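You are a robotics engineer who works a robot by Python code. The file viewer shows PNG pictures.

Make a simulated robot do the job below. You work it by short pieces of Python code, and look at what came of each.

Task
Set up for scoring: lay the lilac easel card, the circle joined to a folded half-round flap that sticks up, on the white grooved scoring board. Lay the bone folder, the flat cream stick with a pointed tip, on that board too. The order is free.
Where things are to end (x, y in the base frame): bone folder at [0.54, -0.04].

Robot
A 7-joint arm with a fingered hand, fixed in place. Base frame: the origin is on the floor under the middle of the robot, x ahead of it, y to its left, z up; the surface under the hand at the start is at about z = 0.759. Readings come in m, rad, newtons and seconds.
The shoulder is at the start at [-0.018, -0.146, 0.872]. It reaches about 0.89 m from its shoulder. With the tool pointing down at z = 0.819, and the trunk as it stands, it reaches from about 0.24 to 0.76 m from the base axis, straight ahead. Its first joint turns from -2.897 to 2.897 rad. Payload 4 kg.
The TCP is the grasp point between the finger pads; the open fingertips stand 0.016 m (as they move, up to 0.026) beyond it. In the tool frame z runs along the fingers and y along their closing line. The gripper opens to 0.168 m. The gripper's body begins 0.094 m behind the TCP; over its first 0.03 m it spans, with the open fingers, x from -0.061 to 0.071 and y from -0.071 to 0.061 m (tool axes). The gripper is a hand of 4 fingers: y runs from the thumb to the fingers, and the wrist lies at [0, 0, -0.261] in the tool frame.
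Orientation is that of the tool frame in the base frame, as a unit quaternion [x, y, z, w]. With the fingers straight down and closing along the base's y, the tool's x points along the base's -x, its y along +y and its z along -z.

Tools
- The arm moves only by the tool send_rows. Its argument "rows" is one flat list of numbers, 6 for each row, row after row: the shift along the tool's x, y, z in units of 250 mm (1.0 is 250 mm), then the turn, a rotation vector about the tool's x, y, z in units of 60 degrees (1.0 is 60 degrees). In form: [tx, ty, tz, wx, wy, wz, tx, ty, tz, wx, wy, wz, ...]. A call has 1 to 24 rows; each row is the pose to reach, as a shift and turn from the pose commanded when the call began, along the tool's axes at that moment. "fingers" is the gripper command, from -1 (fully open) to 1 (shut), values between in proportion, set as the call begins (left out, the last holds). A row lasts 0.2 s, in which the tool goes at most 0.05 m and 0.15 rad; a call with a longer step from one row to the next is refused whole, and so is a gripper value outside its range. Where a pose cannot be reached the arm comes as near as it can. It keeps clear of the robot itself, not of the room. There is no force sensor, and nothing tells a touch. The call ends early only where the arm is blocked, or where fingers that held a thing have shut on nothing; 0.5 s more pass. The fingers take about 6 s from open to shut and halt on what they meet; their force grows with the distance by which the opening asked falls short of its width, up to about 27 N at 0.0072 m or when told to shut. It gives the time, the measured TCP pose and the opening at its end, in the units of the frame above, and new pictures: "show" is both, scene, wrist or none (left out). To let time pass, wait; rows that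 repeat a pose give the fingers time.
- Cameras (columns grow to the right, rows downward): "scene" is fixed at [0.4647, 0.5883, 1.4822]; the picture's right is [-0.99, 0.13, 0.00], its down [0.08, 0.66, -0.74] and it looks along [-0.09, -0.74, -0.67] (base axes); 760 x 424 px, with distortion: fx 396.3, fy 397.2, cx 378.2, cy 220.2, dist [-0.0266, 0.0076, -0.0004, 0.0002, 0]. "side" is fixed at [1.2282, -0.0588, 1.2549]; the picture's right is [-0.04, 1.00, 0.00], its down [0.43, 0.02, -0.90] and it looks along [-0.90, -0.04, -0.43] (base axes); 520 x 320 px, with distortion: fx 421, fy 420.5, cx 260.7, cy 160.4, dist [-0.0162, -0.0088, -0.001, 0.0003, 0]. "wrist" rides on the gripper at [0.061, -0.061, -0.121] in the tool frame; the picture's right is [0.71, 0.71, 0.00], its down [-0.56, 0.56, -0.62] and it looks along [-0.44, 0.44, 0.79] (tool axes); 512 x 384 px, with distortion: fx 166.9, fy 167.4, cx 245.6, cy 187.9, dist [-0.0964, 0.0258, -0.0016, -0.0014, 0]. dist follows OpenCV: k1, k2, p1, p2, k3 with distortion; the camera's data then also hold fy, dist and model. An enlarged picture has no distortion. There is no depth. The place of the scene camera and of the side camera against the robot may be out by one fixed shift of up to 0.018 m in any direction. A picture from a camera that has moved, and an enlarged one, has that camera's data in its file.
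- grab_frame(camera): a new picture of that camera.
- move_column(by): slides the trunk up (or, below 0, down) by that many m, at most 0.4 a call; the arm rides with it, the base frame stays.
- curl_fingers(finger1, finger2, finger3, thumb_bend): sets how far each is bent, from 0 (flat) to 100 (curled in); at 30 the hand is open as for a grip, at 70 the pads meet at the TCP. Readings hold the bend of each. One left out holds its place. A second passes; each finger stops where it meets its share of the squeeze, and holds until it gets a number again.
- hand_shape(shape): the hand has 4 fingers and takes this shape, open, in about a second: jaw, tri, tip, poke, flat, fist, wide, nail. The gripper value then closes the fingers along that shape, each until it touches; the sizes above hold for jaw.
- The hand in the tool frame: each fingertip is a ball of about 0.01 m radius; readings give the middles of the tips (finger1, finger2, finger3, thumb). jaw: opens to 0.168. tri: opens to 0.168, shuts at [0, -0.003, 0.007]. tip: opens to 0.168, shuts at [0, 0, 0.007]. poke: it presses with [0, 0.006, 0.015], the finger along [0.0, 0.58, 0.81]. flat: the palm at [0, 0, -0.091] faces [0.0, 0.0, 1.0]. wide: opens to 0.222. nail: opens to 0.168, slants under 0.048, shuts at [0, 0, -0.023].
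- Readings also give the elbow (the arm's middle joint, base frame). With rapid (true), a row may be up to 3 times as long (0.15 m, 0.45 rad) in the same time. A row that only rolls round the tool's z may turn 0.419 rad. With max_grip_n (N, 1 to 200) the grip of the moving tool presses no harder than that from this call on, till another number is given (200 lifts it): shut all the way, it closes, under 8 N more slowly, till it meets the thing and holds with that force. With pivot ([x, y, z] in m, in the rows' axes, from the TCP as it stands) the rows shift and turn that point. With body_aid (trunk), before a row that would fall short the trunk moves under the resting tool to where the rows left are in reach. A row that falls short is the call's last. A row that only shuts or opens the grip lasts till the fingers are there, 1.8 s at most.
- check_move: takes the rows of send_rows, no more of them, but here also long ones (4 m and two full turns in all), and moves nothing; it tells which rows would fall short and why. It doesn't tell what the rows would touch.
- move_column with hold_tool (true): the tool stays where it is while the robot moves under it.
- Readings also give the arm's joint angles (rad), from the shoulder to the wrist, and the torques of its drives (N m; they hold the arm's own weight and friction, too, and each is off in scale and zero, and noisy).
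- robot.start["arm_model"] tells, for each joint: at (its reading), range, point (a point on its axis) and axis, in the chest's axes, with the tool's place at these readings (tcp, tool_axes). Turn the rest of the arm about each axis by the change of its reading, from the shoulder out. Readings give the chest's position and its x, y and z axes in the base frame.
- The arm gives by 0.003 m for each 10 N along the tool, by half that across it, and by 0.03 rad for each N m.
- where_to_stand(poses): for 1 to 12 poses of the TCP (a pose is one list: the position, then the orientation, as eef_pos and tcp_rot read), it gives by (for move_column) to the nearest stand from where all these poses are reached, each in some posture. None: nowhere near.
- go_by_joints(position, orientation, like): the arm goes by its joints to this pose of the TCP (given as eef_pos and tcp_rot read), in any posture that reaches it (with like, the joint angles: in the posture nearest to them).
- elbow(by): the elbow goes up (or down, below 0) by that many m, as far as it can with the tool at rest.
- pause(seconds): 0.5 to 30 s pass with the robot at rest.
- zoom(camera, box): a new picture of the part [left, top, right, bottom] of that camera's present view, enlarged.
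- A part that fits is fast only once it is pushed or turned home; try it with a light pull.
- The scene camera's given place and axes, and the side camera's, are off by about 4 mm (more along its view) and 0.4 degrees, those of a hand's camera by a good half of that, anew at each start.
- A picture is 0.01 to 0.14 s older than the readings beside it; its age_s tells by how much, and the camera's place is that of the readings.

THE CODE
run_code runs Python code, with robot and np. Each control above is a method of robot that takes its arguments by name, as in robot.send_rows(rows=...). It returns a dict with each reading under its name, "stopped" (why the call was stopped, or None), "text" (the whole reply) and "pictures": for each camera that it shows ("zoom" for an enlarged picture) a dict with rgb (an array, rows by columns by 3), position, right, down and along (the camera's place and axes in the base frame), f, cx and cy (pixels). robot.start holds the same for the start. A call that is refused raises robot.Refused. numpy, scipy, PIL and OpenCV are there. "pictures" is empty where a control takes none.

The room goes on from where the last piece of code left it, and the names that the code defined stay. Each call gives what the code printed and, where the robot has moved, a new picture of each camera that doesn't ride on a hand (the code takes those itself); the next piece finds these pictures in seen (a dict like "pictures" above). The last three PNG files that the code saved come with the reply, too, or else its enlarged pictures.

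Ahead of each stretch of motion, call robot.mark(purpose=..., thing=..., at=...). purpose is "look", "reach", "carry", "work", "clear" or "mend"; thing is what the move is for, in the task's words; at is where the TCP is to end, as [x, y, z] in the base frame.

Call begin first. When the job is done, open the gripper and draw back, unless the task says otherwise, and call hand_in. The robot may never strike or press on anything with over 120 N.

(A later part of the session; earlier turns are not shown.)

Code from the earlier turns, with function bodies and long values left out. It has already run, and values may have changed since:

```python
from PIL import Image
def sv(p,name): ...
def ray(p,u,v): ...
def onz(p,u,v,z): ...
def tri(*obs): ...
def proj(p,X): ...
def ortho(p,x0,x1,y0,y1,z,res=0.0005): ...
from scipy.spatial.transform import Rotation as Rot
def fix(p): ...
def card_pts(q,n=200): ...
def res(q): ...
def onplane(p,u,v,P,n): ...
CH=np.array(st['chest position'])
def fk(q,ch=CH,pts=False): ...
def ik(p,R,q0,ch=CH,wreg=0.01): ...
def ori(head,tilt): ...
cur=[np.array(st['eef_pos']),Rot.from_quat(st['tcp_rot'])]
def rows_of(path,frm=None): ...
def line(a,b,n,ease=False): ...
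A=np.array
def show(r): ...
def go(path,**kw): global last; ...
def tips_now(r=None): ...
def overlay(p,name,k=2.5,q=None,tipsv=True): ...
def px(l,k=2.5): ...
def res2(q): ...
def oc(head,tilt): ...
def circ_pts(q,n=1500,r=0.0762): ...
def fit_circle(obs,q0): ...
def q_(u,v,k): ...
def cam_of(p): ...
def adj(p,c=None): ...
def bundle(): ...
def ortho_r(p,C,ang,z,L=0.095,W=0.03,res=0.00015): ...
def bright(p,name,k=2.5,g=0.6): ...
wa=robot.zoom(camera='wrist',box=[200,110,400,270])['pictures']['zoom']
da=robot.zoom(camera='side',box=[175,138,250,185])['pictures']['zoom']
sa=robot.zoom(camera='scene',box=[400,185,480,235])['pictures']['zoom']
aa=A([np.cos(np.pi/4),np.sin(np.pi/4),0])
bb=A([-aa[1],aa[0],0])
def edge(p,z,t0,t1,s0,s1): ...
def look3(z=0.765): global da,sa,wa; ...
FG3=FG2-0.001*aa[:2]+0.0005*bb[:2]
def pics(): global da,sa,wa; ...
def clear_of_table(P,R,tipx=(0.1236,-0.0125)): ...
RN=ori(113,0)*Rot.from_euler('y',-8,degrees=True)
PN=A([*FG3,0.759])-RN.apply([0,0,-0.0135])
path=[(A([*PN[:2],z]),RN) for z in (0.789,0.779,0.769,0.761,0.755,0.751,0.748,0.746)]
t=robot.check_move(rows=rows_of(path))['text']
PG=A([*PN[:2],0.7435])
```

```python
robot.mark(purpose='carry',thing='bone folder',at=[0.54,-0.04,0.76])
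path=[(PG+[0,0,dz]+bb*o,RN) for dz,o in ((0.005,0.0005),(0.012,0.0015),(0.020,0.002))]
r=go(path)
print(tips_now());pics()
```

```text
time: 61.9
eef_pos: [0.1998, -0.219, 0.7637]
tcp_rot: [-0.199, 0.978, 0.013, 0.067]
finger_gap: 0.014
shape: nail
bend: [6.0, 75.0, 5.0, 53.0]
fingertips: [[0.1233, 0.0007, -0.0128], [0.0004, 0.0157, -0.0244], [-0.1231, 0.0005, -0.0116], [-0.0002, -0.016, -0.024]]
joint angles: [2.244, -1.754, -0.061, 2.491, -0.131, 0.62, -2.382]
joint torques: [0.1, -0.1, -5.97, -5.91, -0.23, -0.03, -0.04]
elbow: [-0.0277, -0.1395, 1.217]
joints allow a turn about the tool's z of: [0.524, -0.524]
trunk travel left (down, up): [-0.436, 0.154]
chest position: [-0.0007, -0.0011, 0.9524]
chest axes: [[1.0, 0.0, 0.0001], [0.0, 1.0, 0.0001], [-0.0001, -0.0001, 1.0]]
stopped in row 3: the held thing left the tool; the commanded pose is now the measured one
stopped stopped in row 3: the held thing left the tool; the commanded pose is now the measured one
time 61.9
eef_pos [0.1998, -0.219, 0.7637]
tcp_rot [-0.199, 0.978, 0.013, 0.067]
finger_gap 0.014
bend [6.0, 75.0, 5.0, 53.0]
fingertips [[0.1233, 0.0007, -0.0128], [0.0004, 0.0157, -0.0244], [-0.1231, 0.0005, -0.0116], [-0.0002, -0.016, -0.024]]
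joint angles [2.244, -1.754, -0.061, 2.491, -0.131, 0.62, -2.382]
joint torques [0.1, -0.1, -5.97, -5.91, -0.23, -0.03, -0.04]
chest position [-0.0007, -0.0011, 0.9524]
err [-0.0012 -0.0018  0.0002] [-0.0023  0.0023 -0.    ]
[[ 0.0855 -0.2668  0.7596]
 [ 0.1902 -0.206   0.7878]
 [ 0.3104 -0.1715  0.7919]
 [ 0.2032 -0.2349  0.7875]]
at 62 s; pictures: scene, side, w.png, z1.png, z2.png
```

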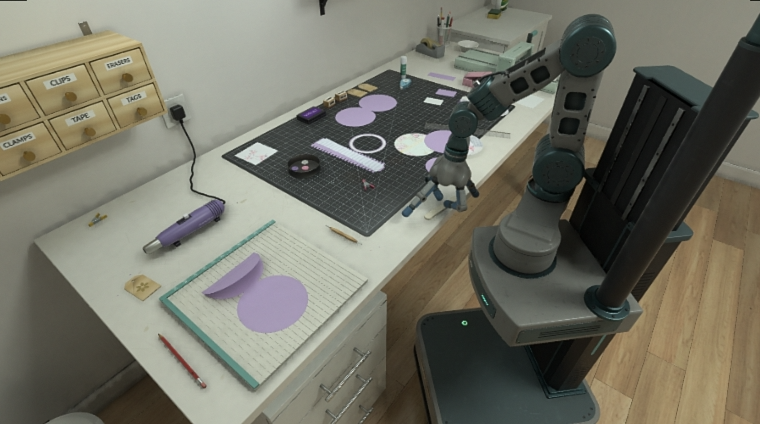

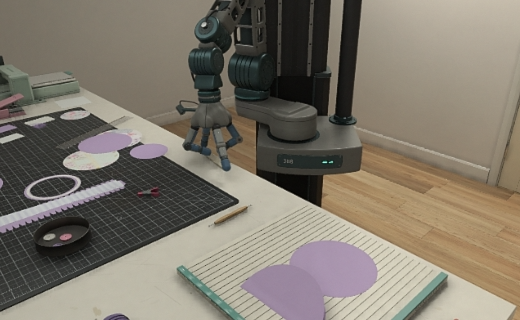

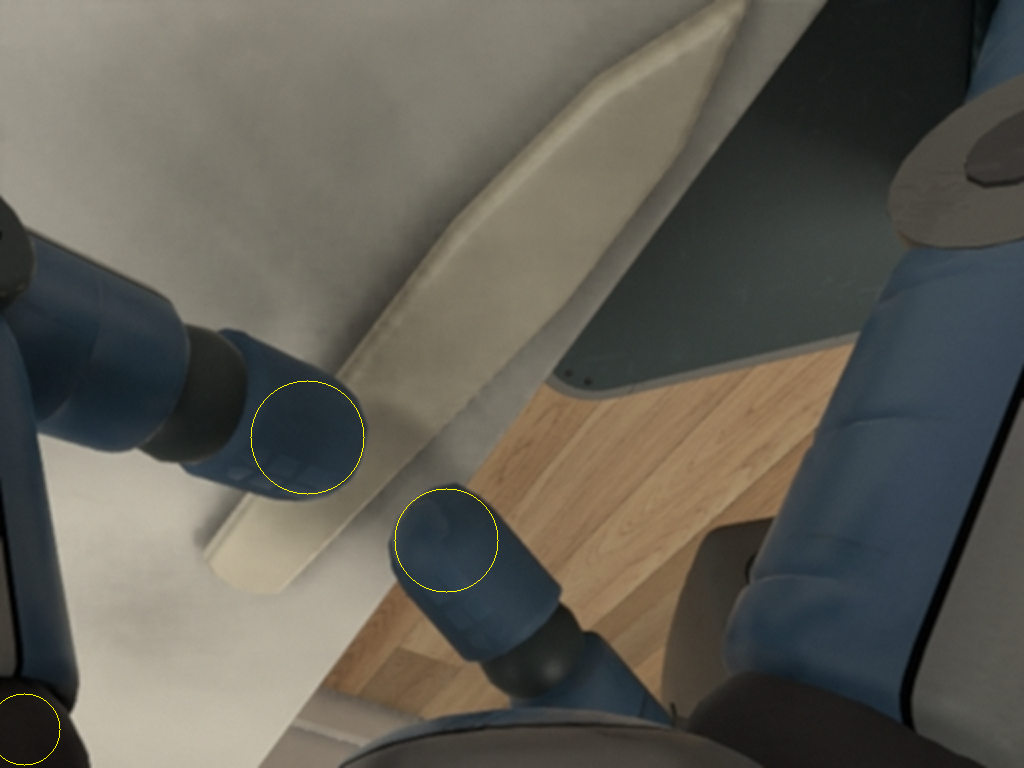

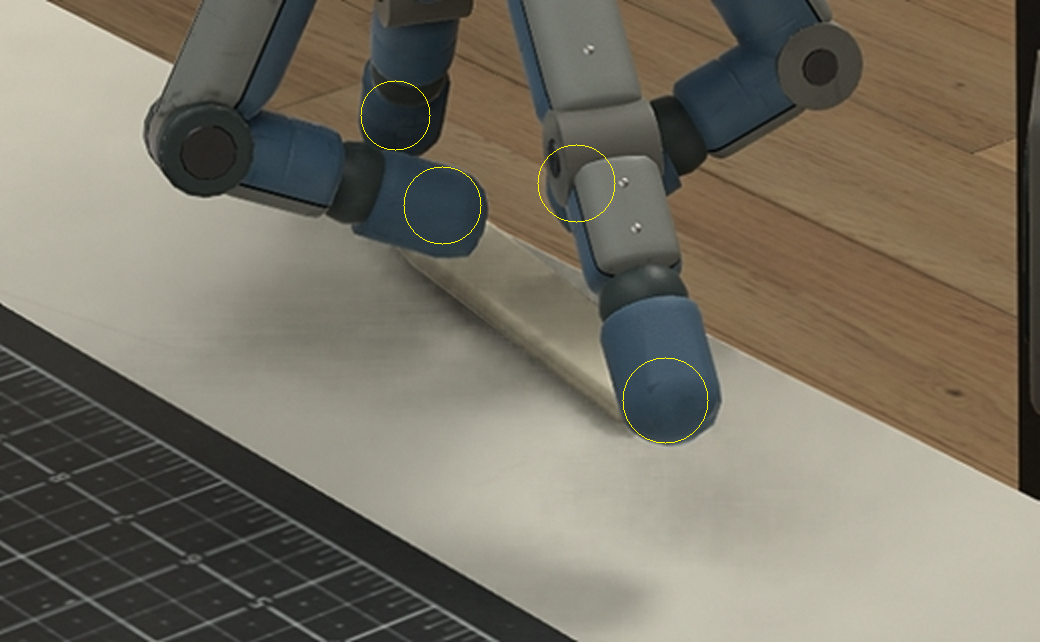

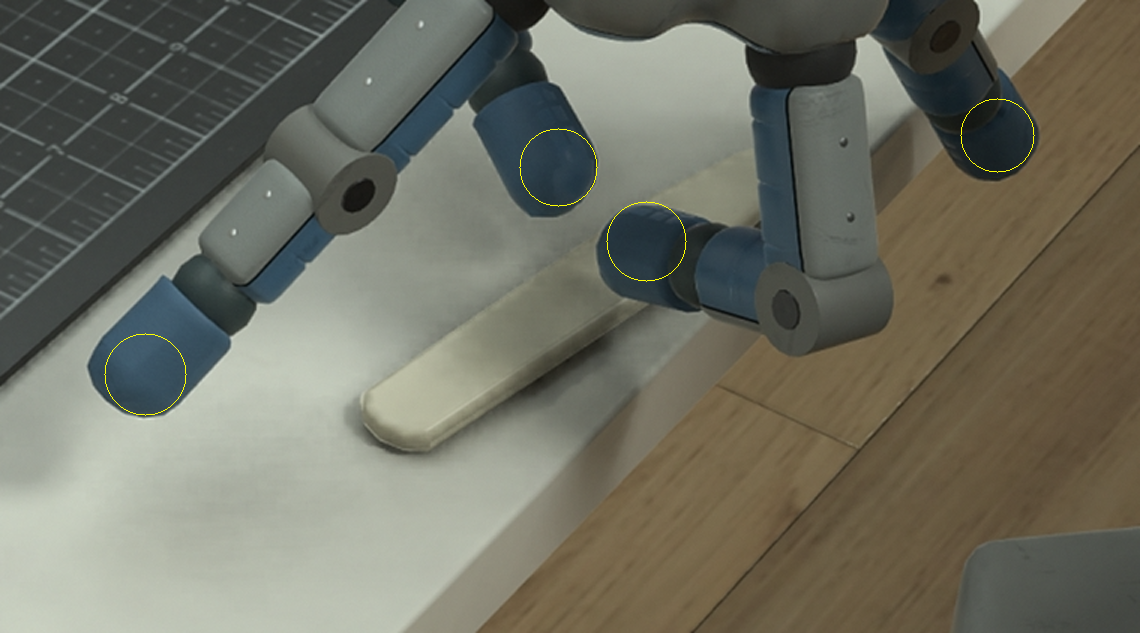

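```python
wb=robot.zoom(camera='wrist',box=[170,70,390,250])['pictures']['zoom']
sb=robot.zoom(camera='scene',box=[400,180,480,230])['pictures']['zoom']
FA2=np.radians(33);FGb=A([0.2005,-0.2195])
Image.fromarray(np.vstack([ortho_r(adj(p),FGb,FA2,0.7655) for p in (wb,sb)])).save('o1.png')
```

```text
at 62 s; pictures: o1.png
```

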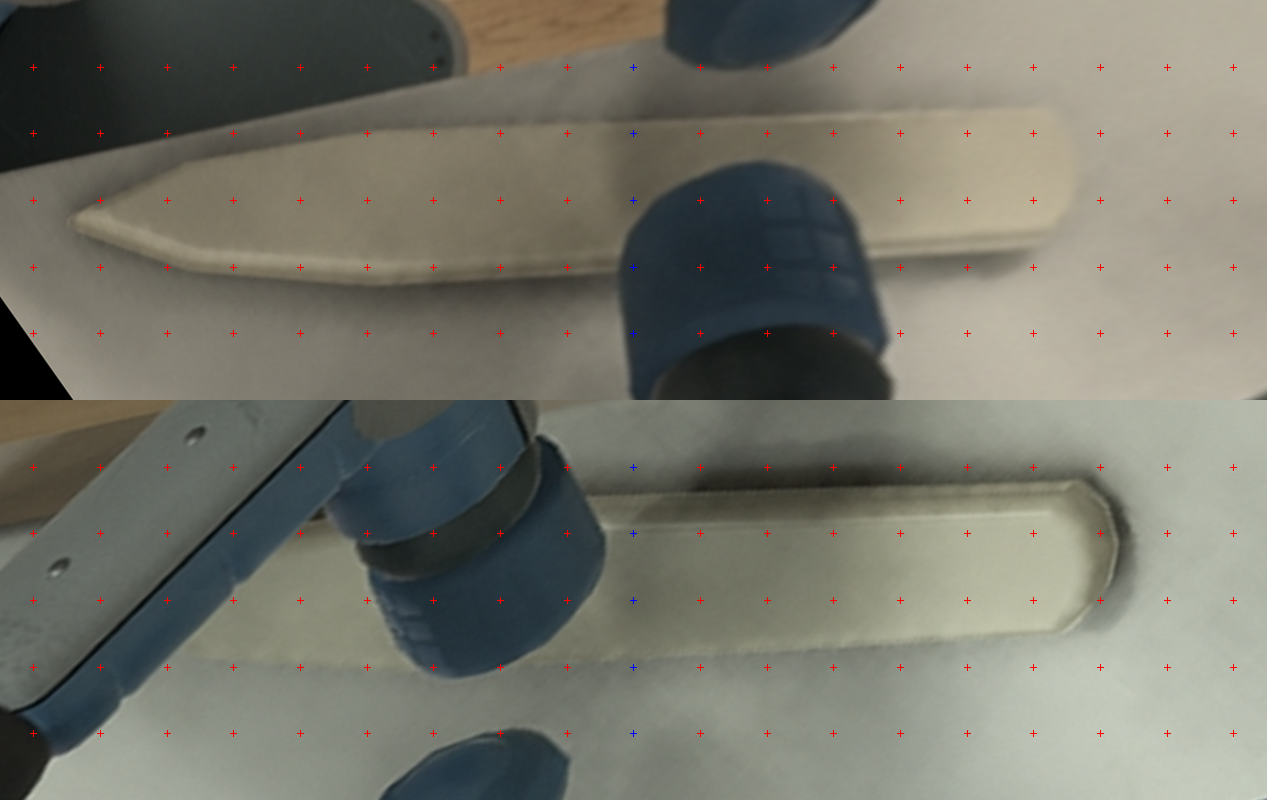

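```python
FG4=A([0.1981,-0.2186])
for head in (118,116,114):
    for be in (9,11,12):
        R=ori(head,0)*Rot.from_euler('y',-be,degrees=True);P=A([*FG4,0.759])-R.apply([0,0,-0.0115])
        print(head,be,P,clear_of_table(P,R),clear_of_table(P,R,(0.106,0.001)),clear_of_table(P,R,(0.097,0.0045)),robot.check_move(rows=rows_of([(P+[0,0,0.012],R),(P-[0,0,0.003],R)]))['text'].split('\n')[0])
```

```text
118 9 [ 0.1997 -0.2178  0.7476] [-0.0032  0.0093] [-0.007  -0.0068] [-0.0084 -0.0116] every row is in reach
118 11 [ 0.2    -0.2176  0.7477] [-0.0039  0.0136] [-0.0072 -0.003 ] [-0.0084 -0.0082] every row is in reach
118 12 [ 0.2002 -0.2175  0.7478] [-0.0042  0.0157] [-0.0073 -0.0012] [-0.0085 -0.0065] every row is in reach
116 9 [ 0.1997 -0.2178  0.7476] [0.0004 0.0093] [-0.0038 -0.0068] [-0.0054 -0.0116] every row is in reach
116 11 [ 0.2001 -0.2176  0.7477] [-0.0004  0.0136] [-0.004 -0.003] [-0.0054 -0.0082] every row is in reach
116 12 [ 0.2002 -0.2176  0.7478] [-0.0007  0.0157] [-0.0041 -0.0012] [-0.0054 -0.0065] every row is in reach
114 9 [ 0.1997 -0.2179  0.7476] [0.0038 0.0093] [-0.0006 -0.0068] [-0.0024 -0.0116] every row is in reach
114 11 [ 0.2001 -0.2177  0.7477] [0.003  0.0136] [-0.0009 -0.003 ] [-0.0024 -0.0082] every row is in reach
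114 12 [ 0.2003 -0.2176  0.7478] [0.0026 0.0157] [-0.001  -0.0012] [-0.0024 -0.0065] every row is in reach
at 62 s; pictures: scene, side
```

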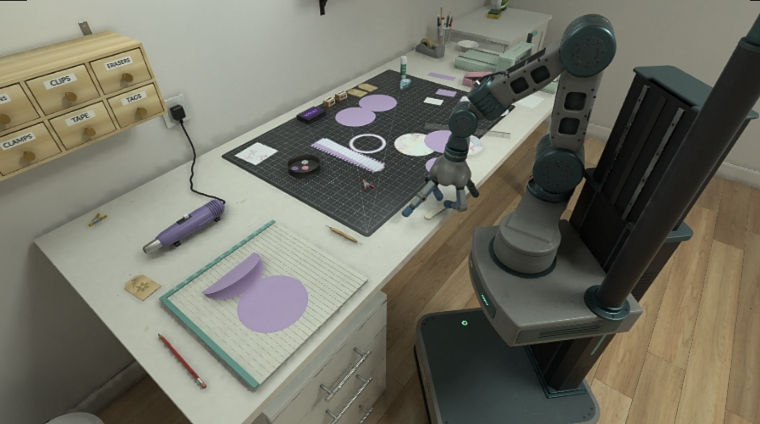

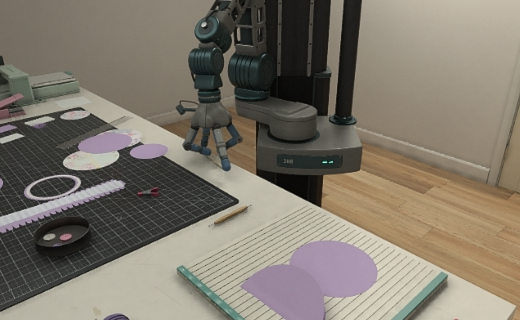

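```python
RN=ori(114.5,0)*Rot.from_euler('y',-11,degrees=True);PN=A([*FG4,0.759])-RN.apply([0,0,-0.0115])+[0.0003,0.0006,0]
path=line(cur,(A([*PN[:2],0.761]),RN),3)+[(A([*PN[:2],z]),RN) for z in (0.757,0.752,0.748,0.7455,0.744)]
robot.mark(purpose='mend',thing='bone folder',at=[float(x) for x in PN])
r=go(path,fingers=1-2*0.033/0.168);print(tips_now());pics()
```

```text
stopped None
time 64.1
eef_pos [0.1998, -0.2165, 0.7475]
tcp_rot [-0.211, 0.973, 0.022, 0.095]
finger_gap 0.0336
bend [5.0, 70.0, 5.0, 45.0]
fingertips [[0.1229, -0.0003, -0.0123], [0.0, 0.0262, -0.024], [-0.124, 0.0, -0.0115], [-0.0004, -0.0255, -0.024]]
joint angles [2.26, -1.703, -0.005, 2.531, -0.185, 0.503, -2.457]
joint torques [0.19, -0.35, -5.69, -4.34, 0.0, -0.01, 0.02]
chest position [-0.0008, -0.0009, 0.9524]
err [-0.0006  0.0006  0.0035] [ 0.0038 -0.0018 -0.0002]
[[ 0.088  -0.2677  0.7357]
 [ 0.1847 -0.1946  0.7711]
 [ 0.3085 -0.1671  0.7828]
 [ 0.2065 -0.2415  0.7711]]
at 64 s; pictures: scene, side, w.png, z1.png, z2.png
```

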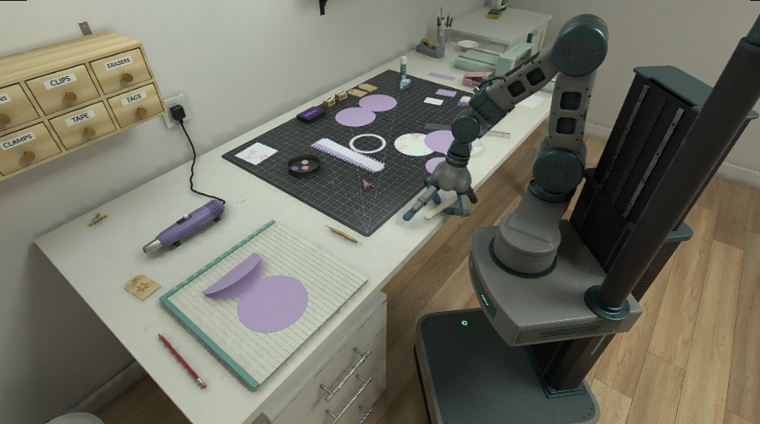

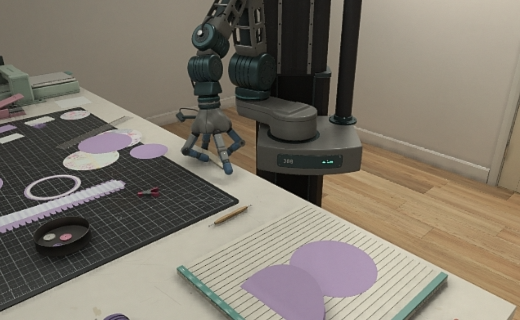

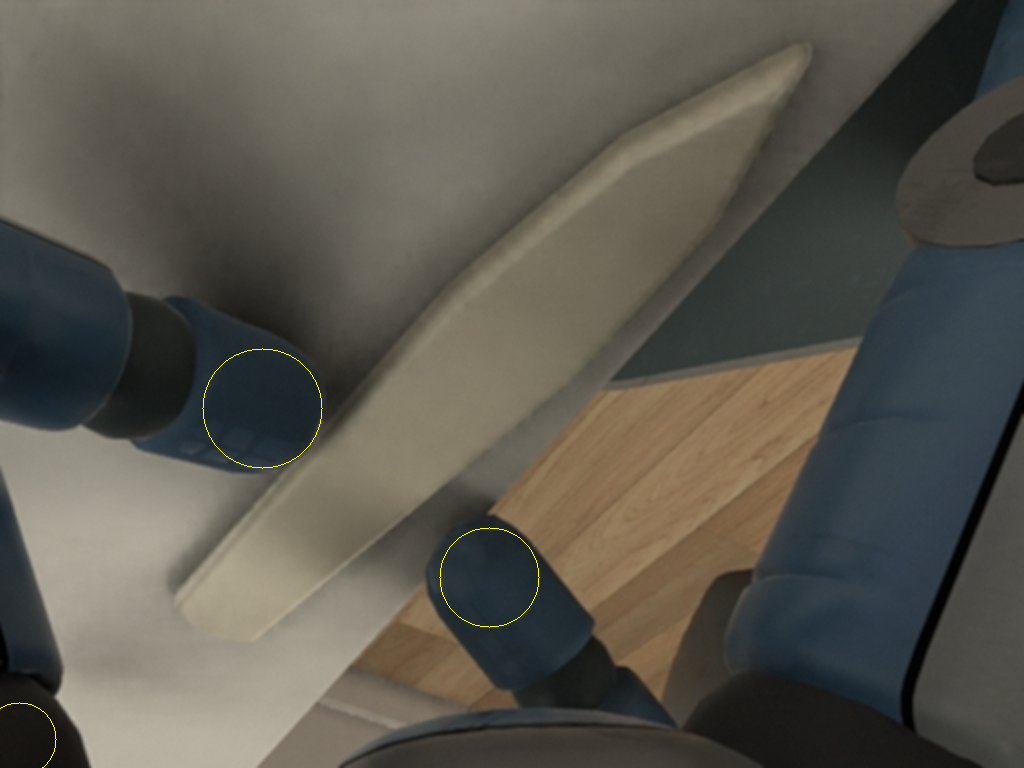

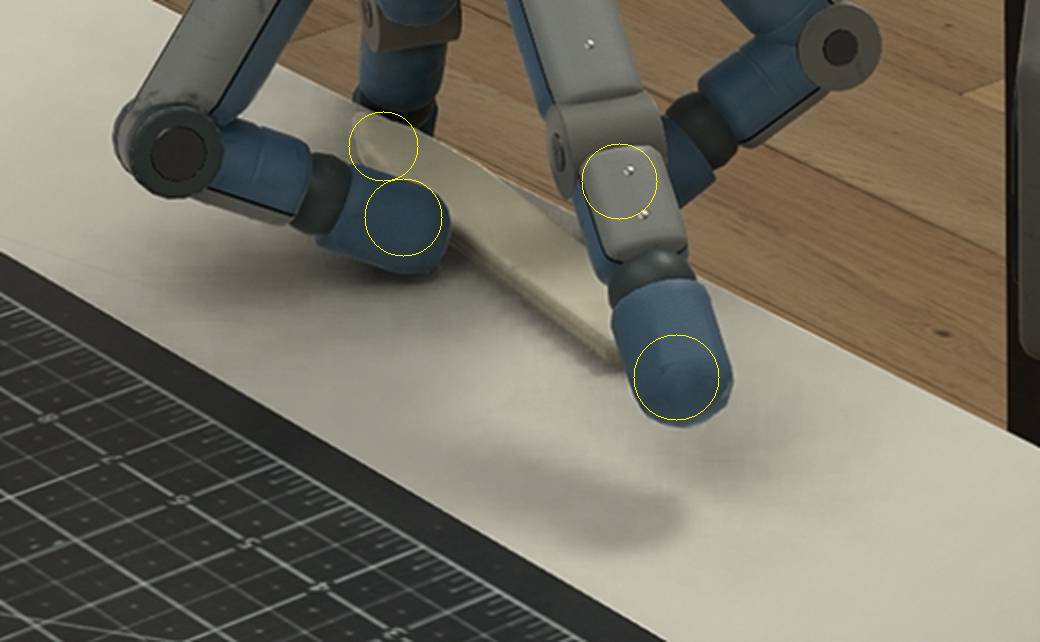

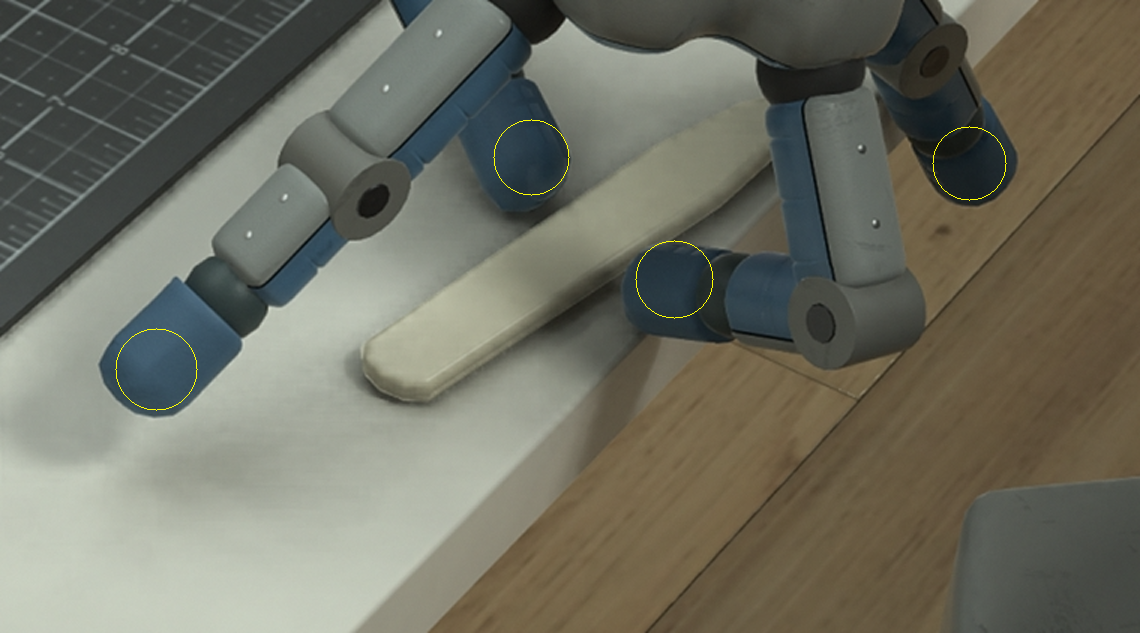

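```python
PG=cur[0].copy()
robot.mark(purpose='reach',thing='bone folder',at=[float(x) for x in PN])
r=go([(PG,RN)]*3,fingers=1.0,max_grip_n=10);print(tips_now());pics()
Image.fromarray(np.vstack([ortho_r(adj(p),FG4,np.radians(24.5),0.7655) for p in (wa,sa)])).save('o1.png')
```

```text
stopped None
time 65.8
eef_pos [0.2012, -0.2168, 0.7451]
tcp_rot [-0.211, 0.973, 0.019, 0.094]
finger_gap 0.0198
bend [14.0, 74.0, 15.0, 51.0]
fingertips [[0.1124, 0.0001, -0.0039], [-0.0004, 0.018, -0.0252], [-0.1119, -0.0004, -0.0034], [-0.0005, -0.0184, -0.025]]
joint angles [2.258, -1.705, -0.003, 2.532, -0.182, 0.497, -2.456]
joint torques [-0.11, -0.43, -5.92, -4.44, -0.16, 0.05, -0.01]
chest position [-0.0007, -0.001, 0.9524]
err [0.0008 0.0003 0.0011] [-0.0024 -0.0012 -0.0008]
[[ 0.1001 -0.2627  0.7275]
 [ 0.1897 -0.2022  0.7699]
 [ 0.3007 -0.1719  0.7698]
 [ 0.2049 -0.2353  0.7698]]
at 66 s; pictures: scene, side, z1.png, z2.png, o1.png
```

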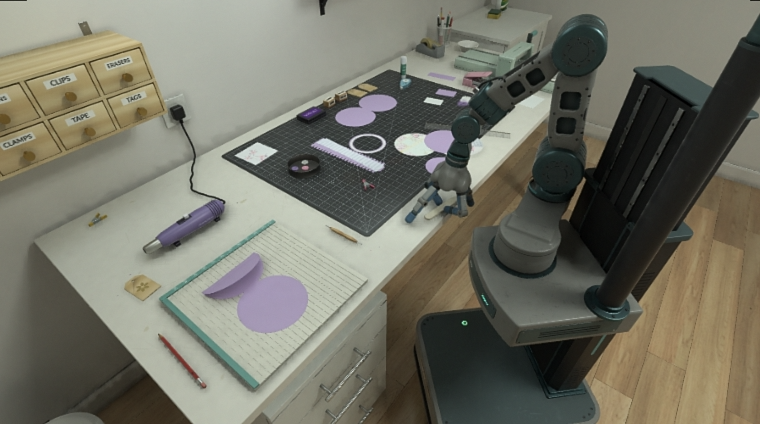

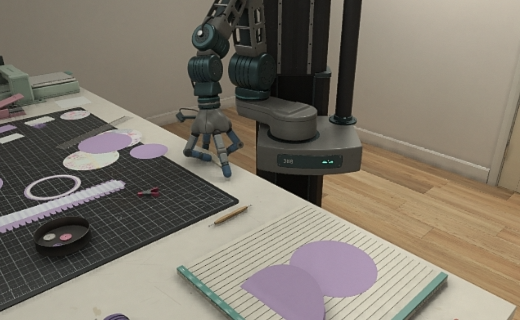

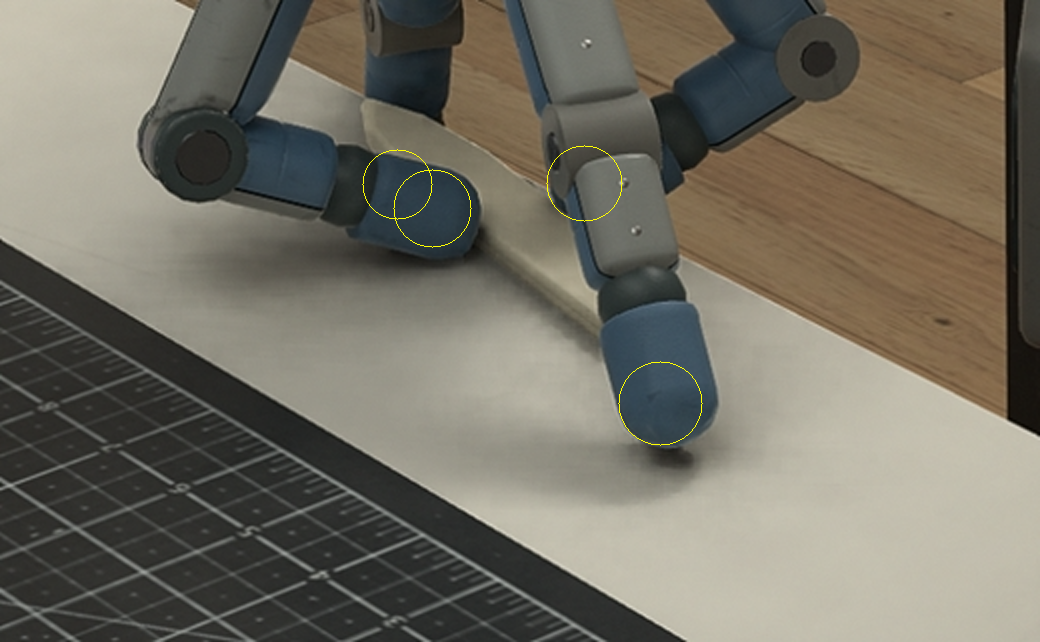

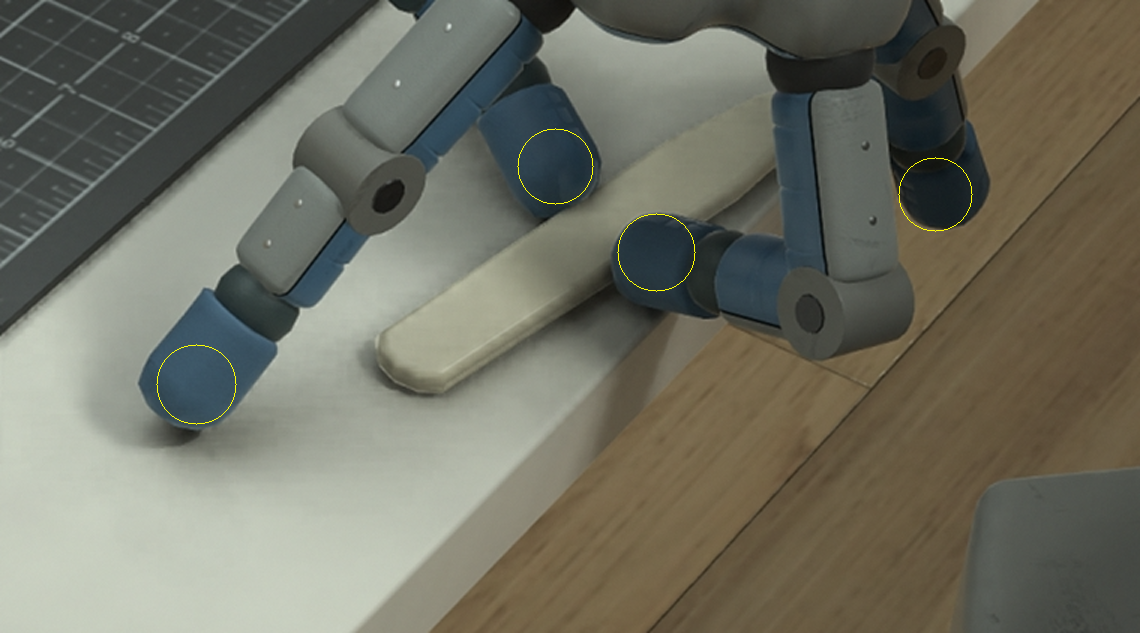

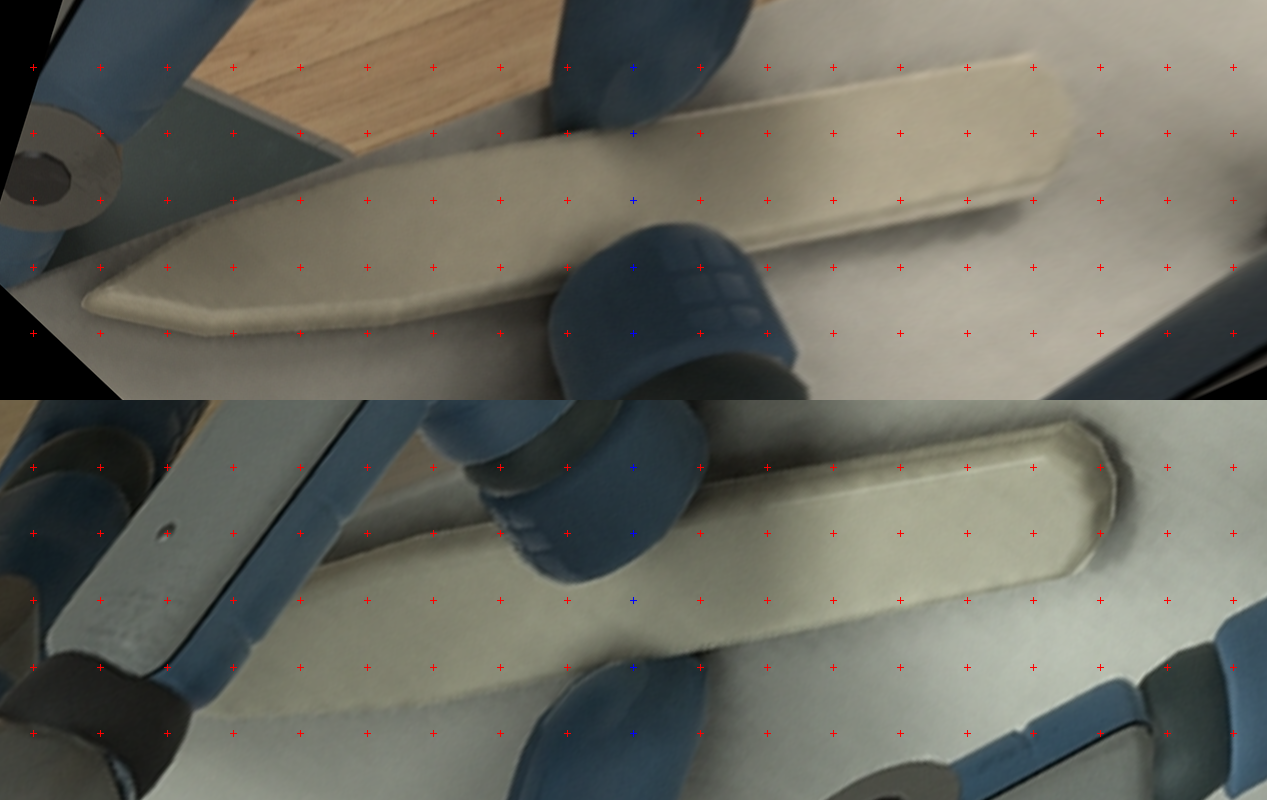

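View /workdir/runs/start0/w.png

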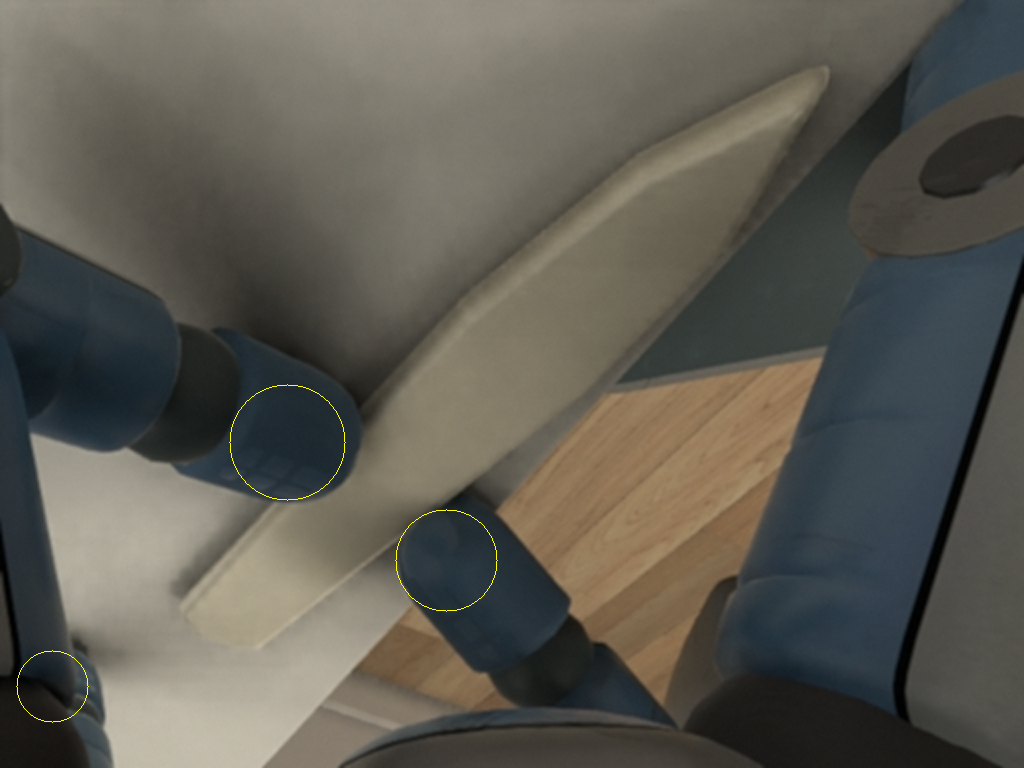

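```python
def nailpose(C,head,be,z):
    R=ori(head,0)*Rot.from_euler('y',-be,degrees=True);return (A([C[0],C[1],z])-R.apply([0,0,-0.0185]),R)
C0=PG+RN.apply([0,0,-0.0185]);print(C0)
for d in (0.0,0.04,0.07,0.10):
    C1=C0+aa*d+bb*0.003
    pth=[nailpose(C1,114.5,15 if d else 11,C0[2]),nailpose(C1,114.5,15 if d else 11,C0[2]+0.04),(A([*C1[:2],0.805]),ori(118,17)),(A([*(C1+0.012*bb)[:2],0.769]),ori(118,17))]
    print(d,robot.check_move(rows=rows_of(pth))['text'].split('\n')[0],clear_of_table(*pth[0],(0.097,0.0045)))
    q,e=ik(*pth[-1],A(last['joint angles']),CH,0.003);print(np.round(q,2),e)
```

```text
[ 0.1972 -0.2186  0.7622]
0.0 would fall short: row 3, 4 (row 3: the arm would meet the robot's body; short by 0.012 m and 0.209 rad; another posture of the arm reaches the last pose; with body_aid the robot looks for a place from which the rows are in reach) [ 0.     -0.0119]
[ 2.42 -2.33 -0.09  2.54  0.26  0.53 -2.31] 0.03306406766220183
0.04 would fall short: row 4 (row 4: joint 2, 4 at its end (1 is at the shoulder); short by 0.017 m and 0.0 rad; the last pose is in reach with the trunk moved by -0.05 m; with body_aid the robot looks for a place from which the rows are in reach) [-0.0008 -0.005 ]
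[ 2.17 -2.33 -0.09  2.54  0.29  0.6  -2.08] 0.0503886258363893
0.07 would fall short: row 4 (row 4: joint 2, 4 at its end (1 is at the shoulder); short by 0.009 m and 0.0 rad; another posture of the arm reaches the last pose; with body_aid the robot looks for a place from which the rows are in reach) [-0.0008 -0.005 ]
[ 1.98 -2.33 -0.09  2.54  0.33  0.64 -1.91] 0.044594476728796156
0.1 every row is in reach [-0.0008 -0.005 ]
[ 1.8  -2.33 -0.08  2.54  0.36  0.67 -1.76] 0.02319339639945668
at 66 s; pictures: scene, side
```

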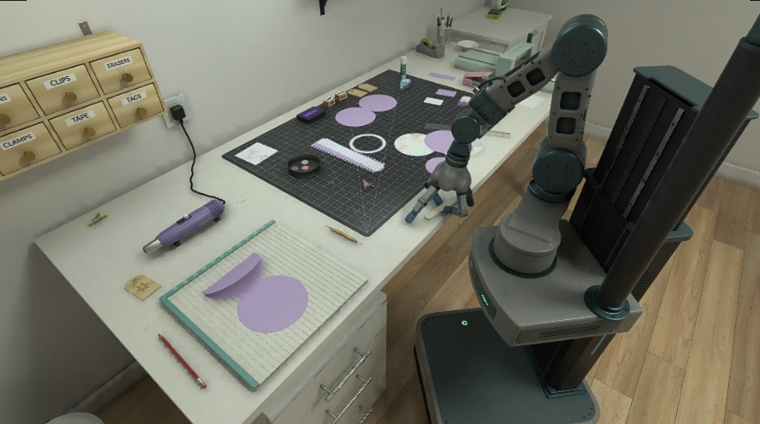

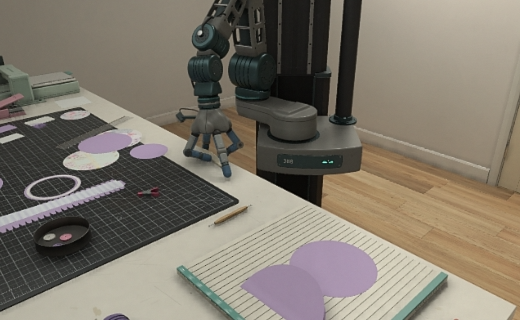

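```python
path=[]
for t in np.arange(1,17)/16:
    e=0.3*t+0.7*(3*t*t-2*t**3);g_=min(1,t*4)
    path.append(nailpose(C0+aa*0.15*e+bb*0.003*g_,114.5-0.5*g_,11+4*g_,C0[2]+0.0004*g_))
C1=C0+aa*0.15+bb*0.003
t=robot.check_move(rows=rows_of(path+[nailpose(C1,114,15,C0[2]+0.04),(A([*C1[:2],0.805]),ori(118,20)),(A([*(C1+0.012*bb)[:2],0.769]),ori(118,20))]))['text'];print(t)
if t.startswith('every'):
    robot.mark(purpose='carry',thing='bone folder',at=[float(x) for x in path[-1][0]])
    r=go(path);print(tips_now());pics()
```

```text
every row is in reach
fingertips at the last pose, as now bent (base frame): [[0.193, -0.153, 0.774], [0.281, -0.078, 0.787], [0.392, -0.047, 0.773], [0.297, -0.108, 0.8]]
stopped None
time 69.4
eef_pos [0.3064, -0.1054, 0.7461]
tcp_rot [-0.207, 0.97, 0.026, 0.128]
finger_gap 0.0185
bend [16.0, 74.0, 16.0, 52.0]
fingertips [[0.1115, -0.0002, -0.0031], [-0.0004, 0.018, -0.0252], [-0.1119, -0.0004, -0.0034], [0.0008, -0.0168, -0.0248]]
joint angles [2.145, -2.135, 0.148, 2.347, -0.117, 0.405, -1.943]
joint torques [-0.38, -0.78, -7.65, -5.31, -0.18, -0.18, -0.01]
chest position [0.0006, -0.0005, 0.9504]
err [0.0009 0.003  0.0014] [-0.0023 -0.0011  0.0013]
[[ 0.2074 -0.1499  0.7202]
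 [ 0.2934 -0.0914  0.7705]
 [ 0.4044 -0.062   0.7784]
 [ 0.3067 -0.1236  0.7699]]
at 69 s; pictures: scene, side, w.png, z1.png, z2.png
```

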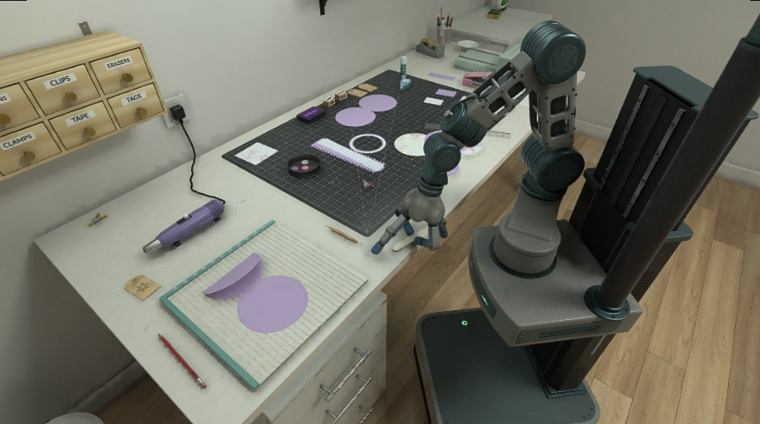

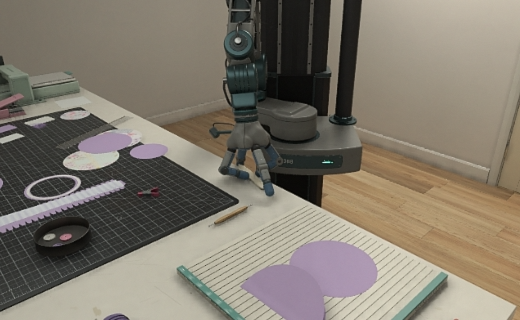

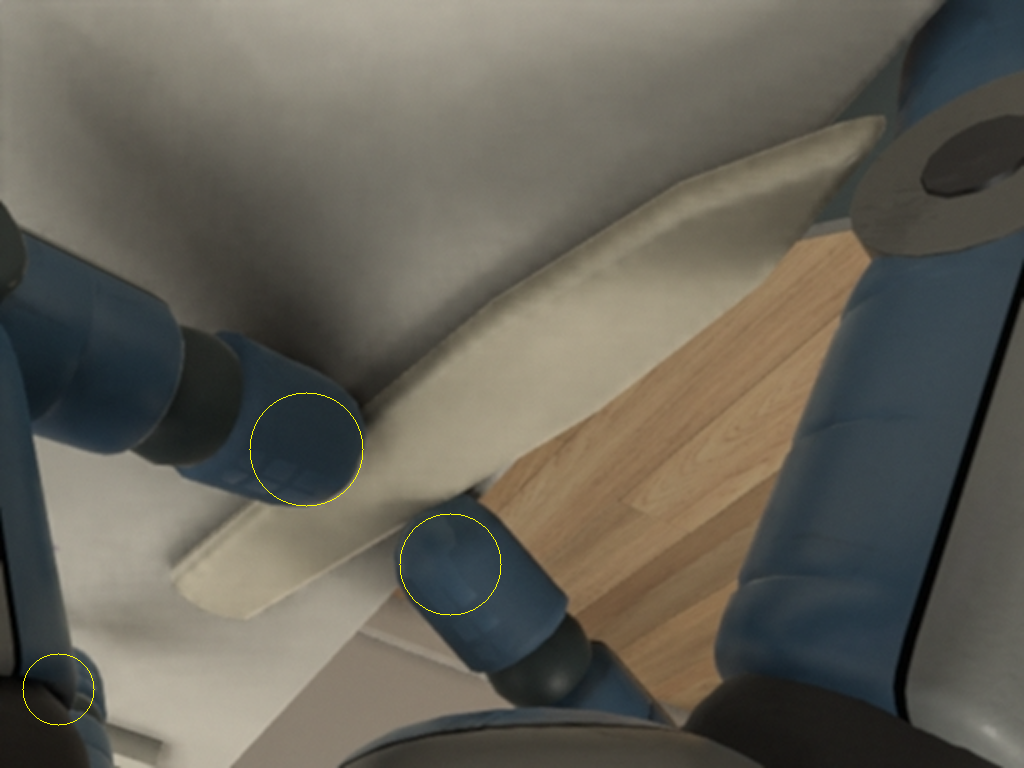

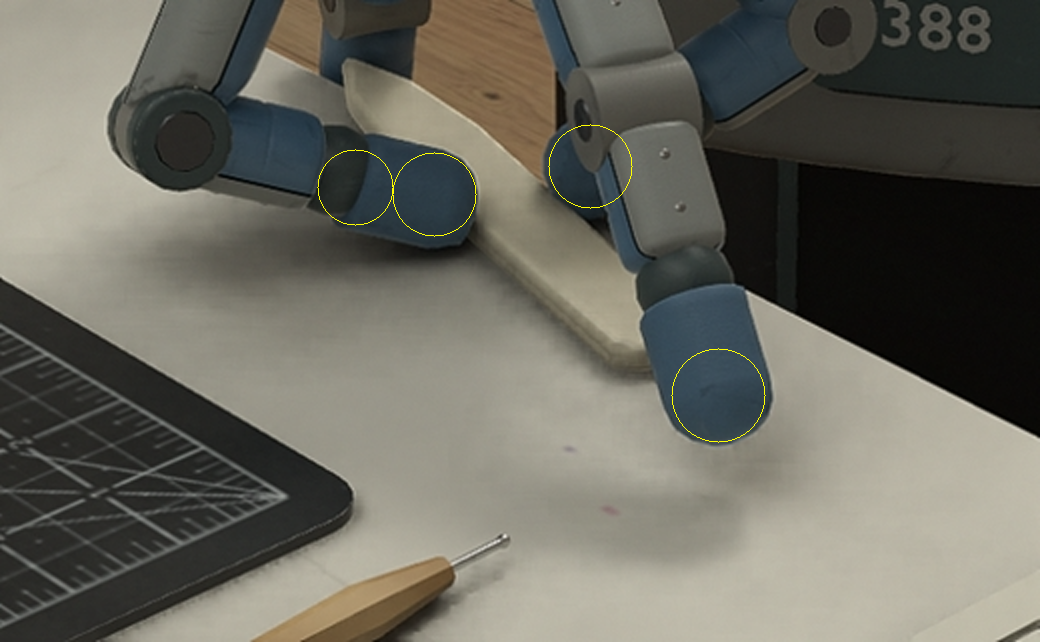

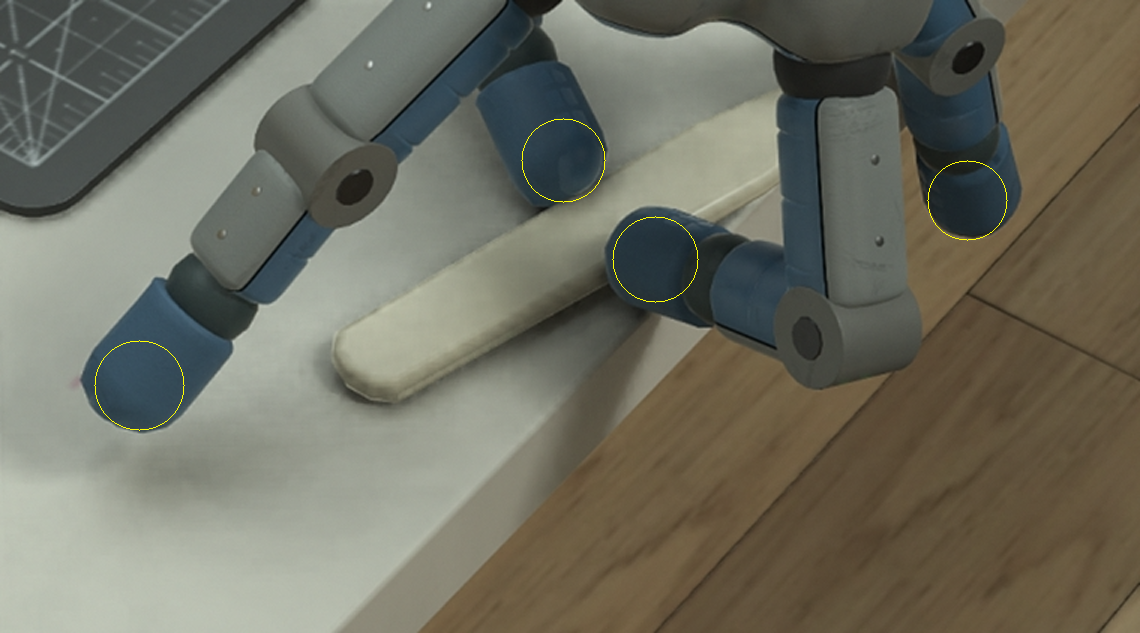

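```python
tn=tips_now();Cn=(tn[1]+tn[3])/2;print(Cn,(Cn[0]-Cn[1]-0.3825)/np.sqrt(2))
Image.fromarray(np.vstack([ortho_r(adj(p),Cn,np.radians(24),0.7655) for p in (wa,sa,da)])).save('o1.png')
```

```text
[ 0.3    -0.1075  0.7702] 0.01771984819703436
at 69 s; pictures: o1.png
```

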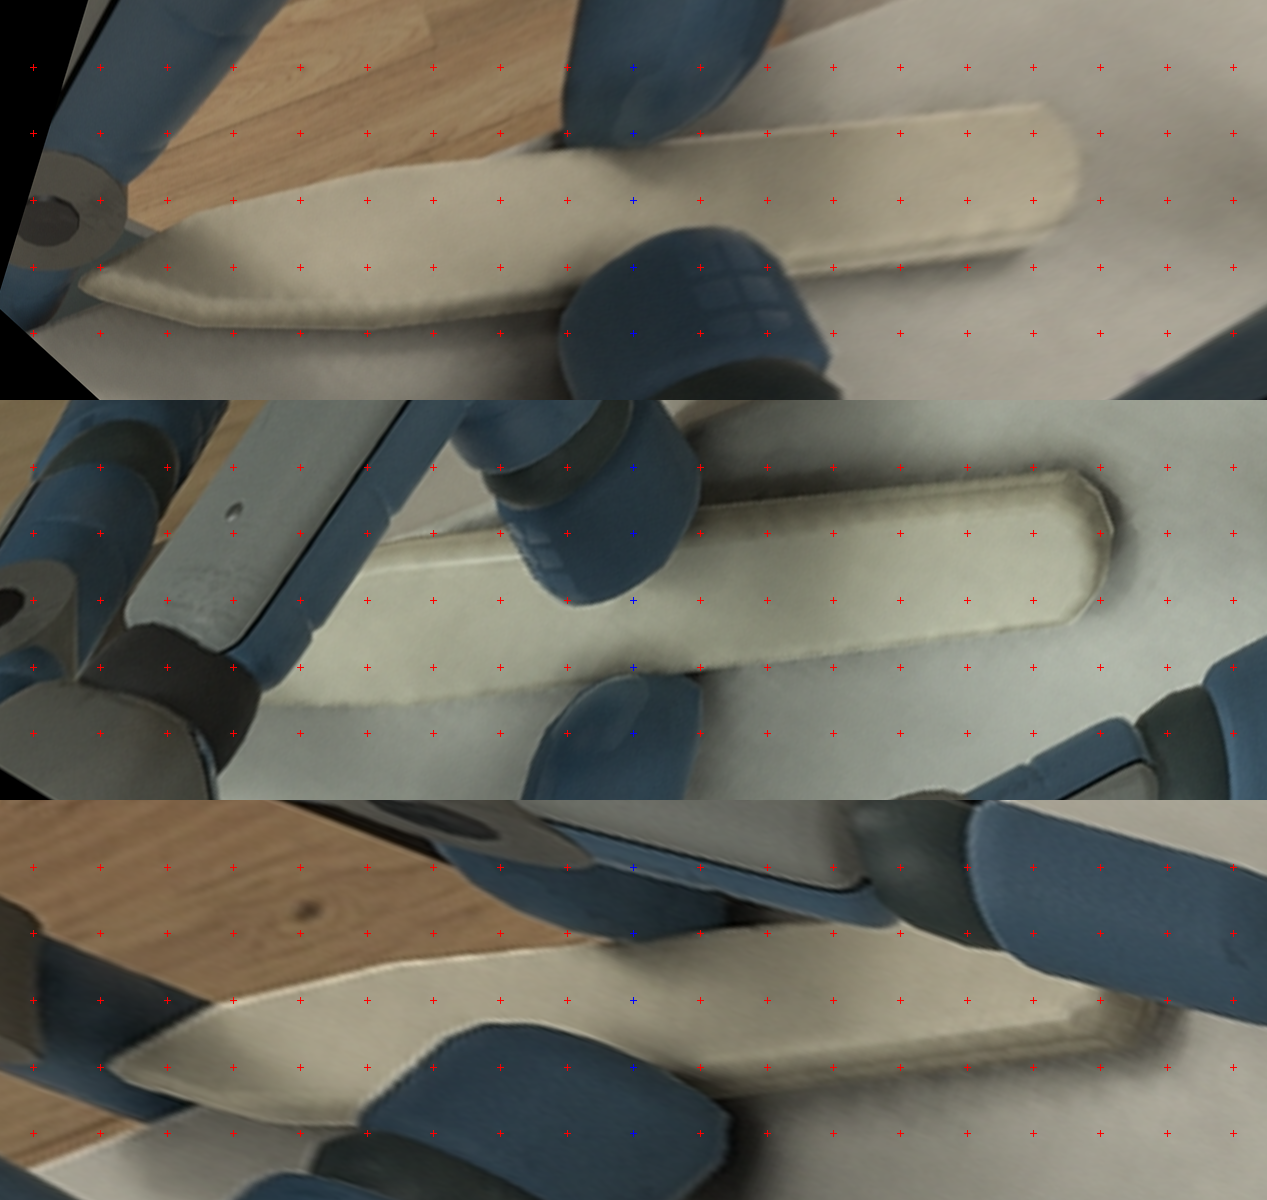

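```python
P1,R1=cur[0].copy(),cur[1]
r=go([(P1+[0,0,dz],R1) for dz in (0.002,0.004,0.007,0.010)]);print(tips_now());pics()
```

```text
stopped None
time 70.7
eef_pos [0.3079, -0.1077, 0.7546]
tcp_rot [-0.208, 0.969, 0.027, 0.127]
finger_gap 0.0156
bend [21.0, 74.0, 21.0, 53.0]
fingertips [[0.1051, -0.0004, 0.0006], [-0.0002, 0.017, -0.0235], [-0.1046, -0.0001, 0.0006], [-0.0003, -0.0171, -0.0243]]
joint angles [2.142, -2.124, 0.12, 2.342, -0.12, 0.44, -1.946]
joint torques [0.13, -0.3, -9.01, -6.35, -0.27, -0.25, -0.01]
chest position [0.0007, -0.0005, 0.9504]
err [ 0.0024  0.0007 -0.0001] [-0.001   0.001   0.0039]
[[ 0.2156 -0.1497  0.7269]
 [ 0.2956 -0.0946  0.7773]
 [ 0.4002 -0.0662  0.781 ]
 [ 0.3095 -0.1257  0.7782]]
at 71 s; pictures: scene, side, w.png, z1.png, z2.png
```

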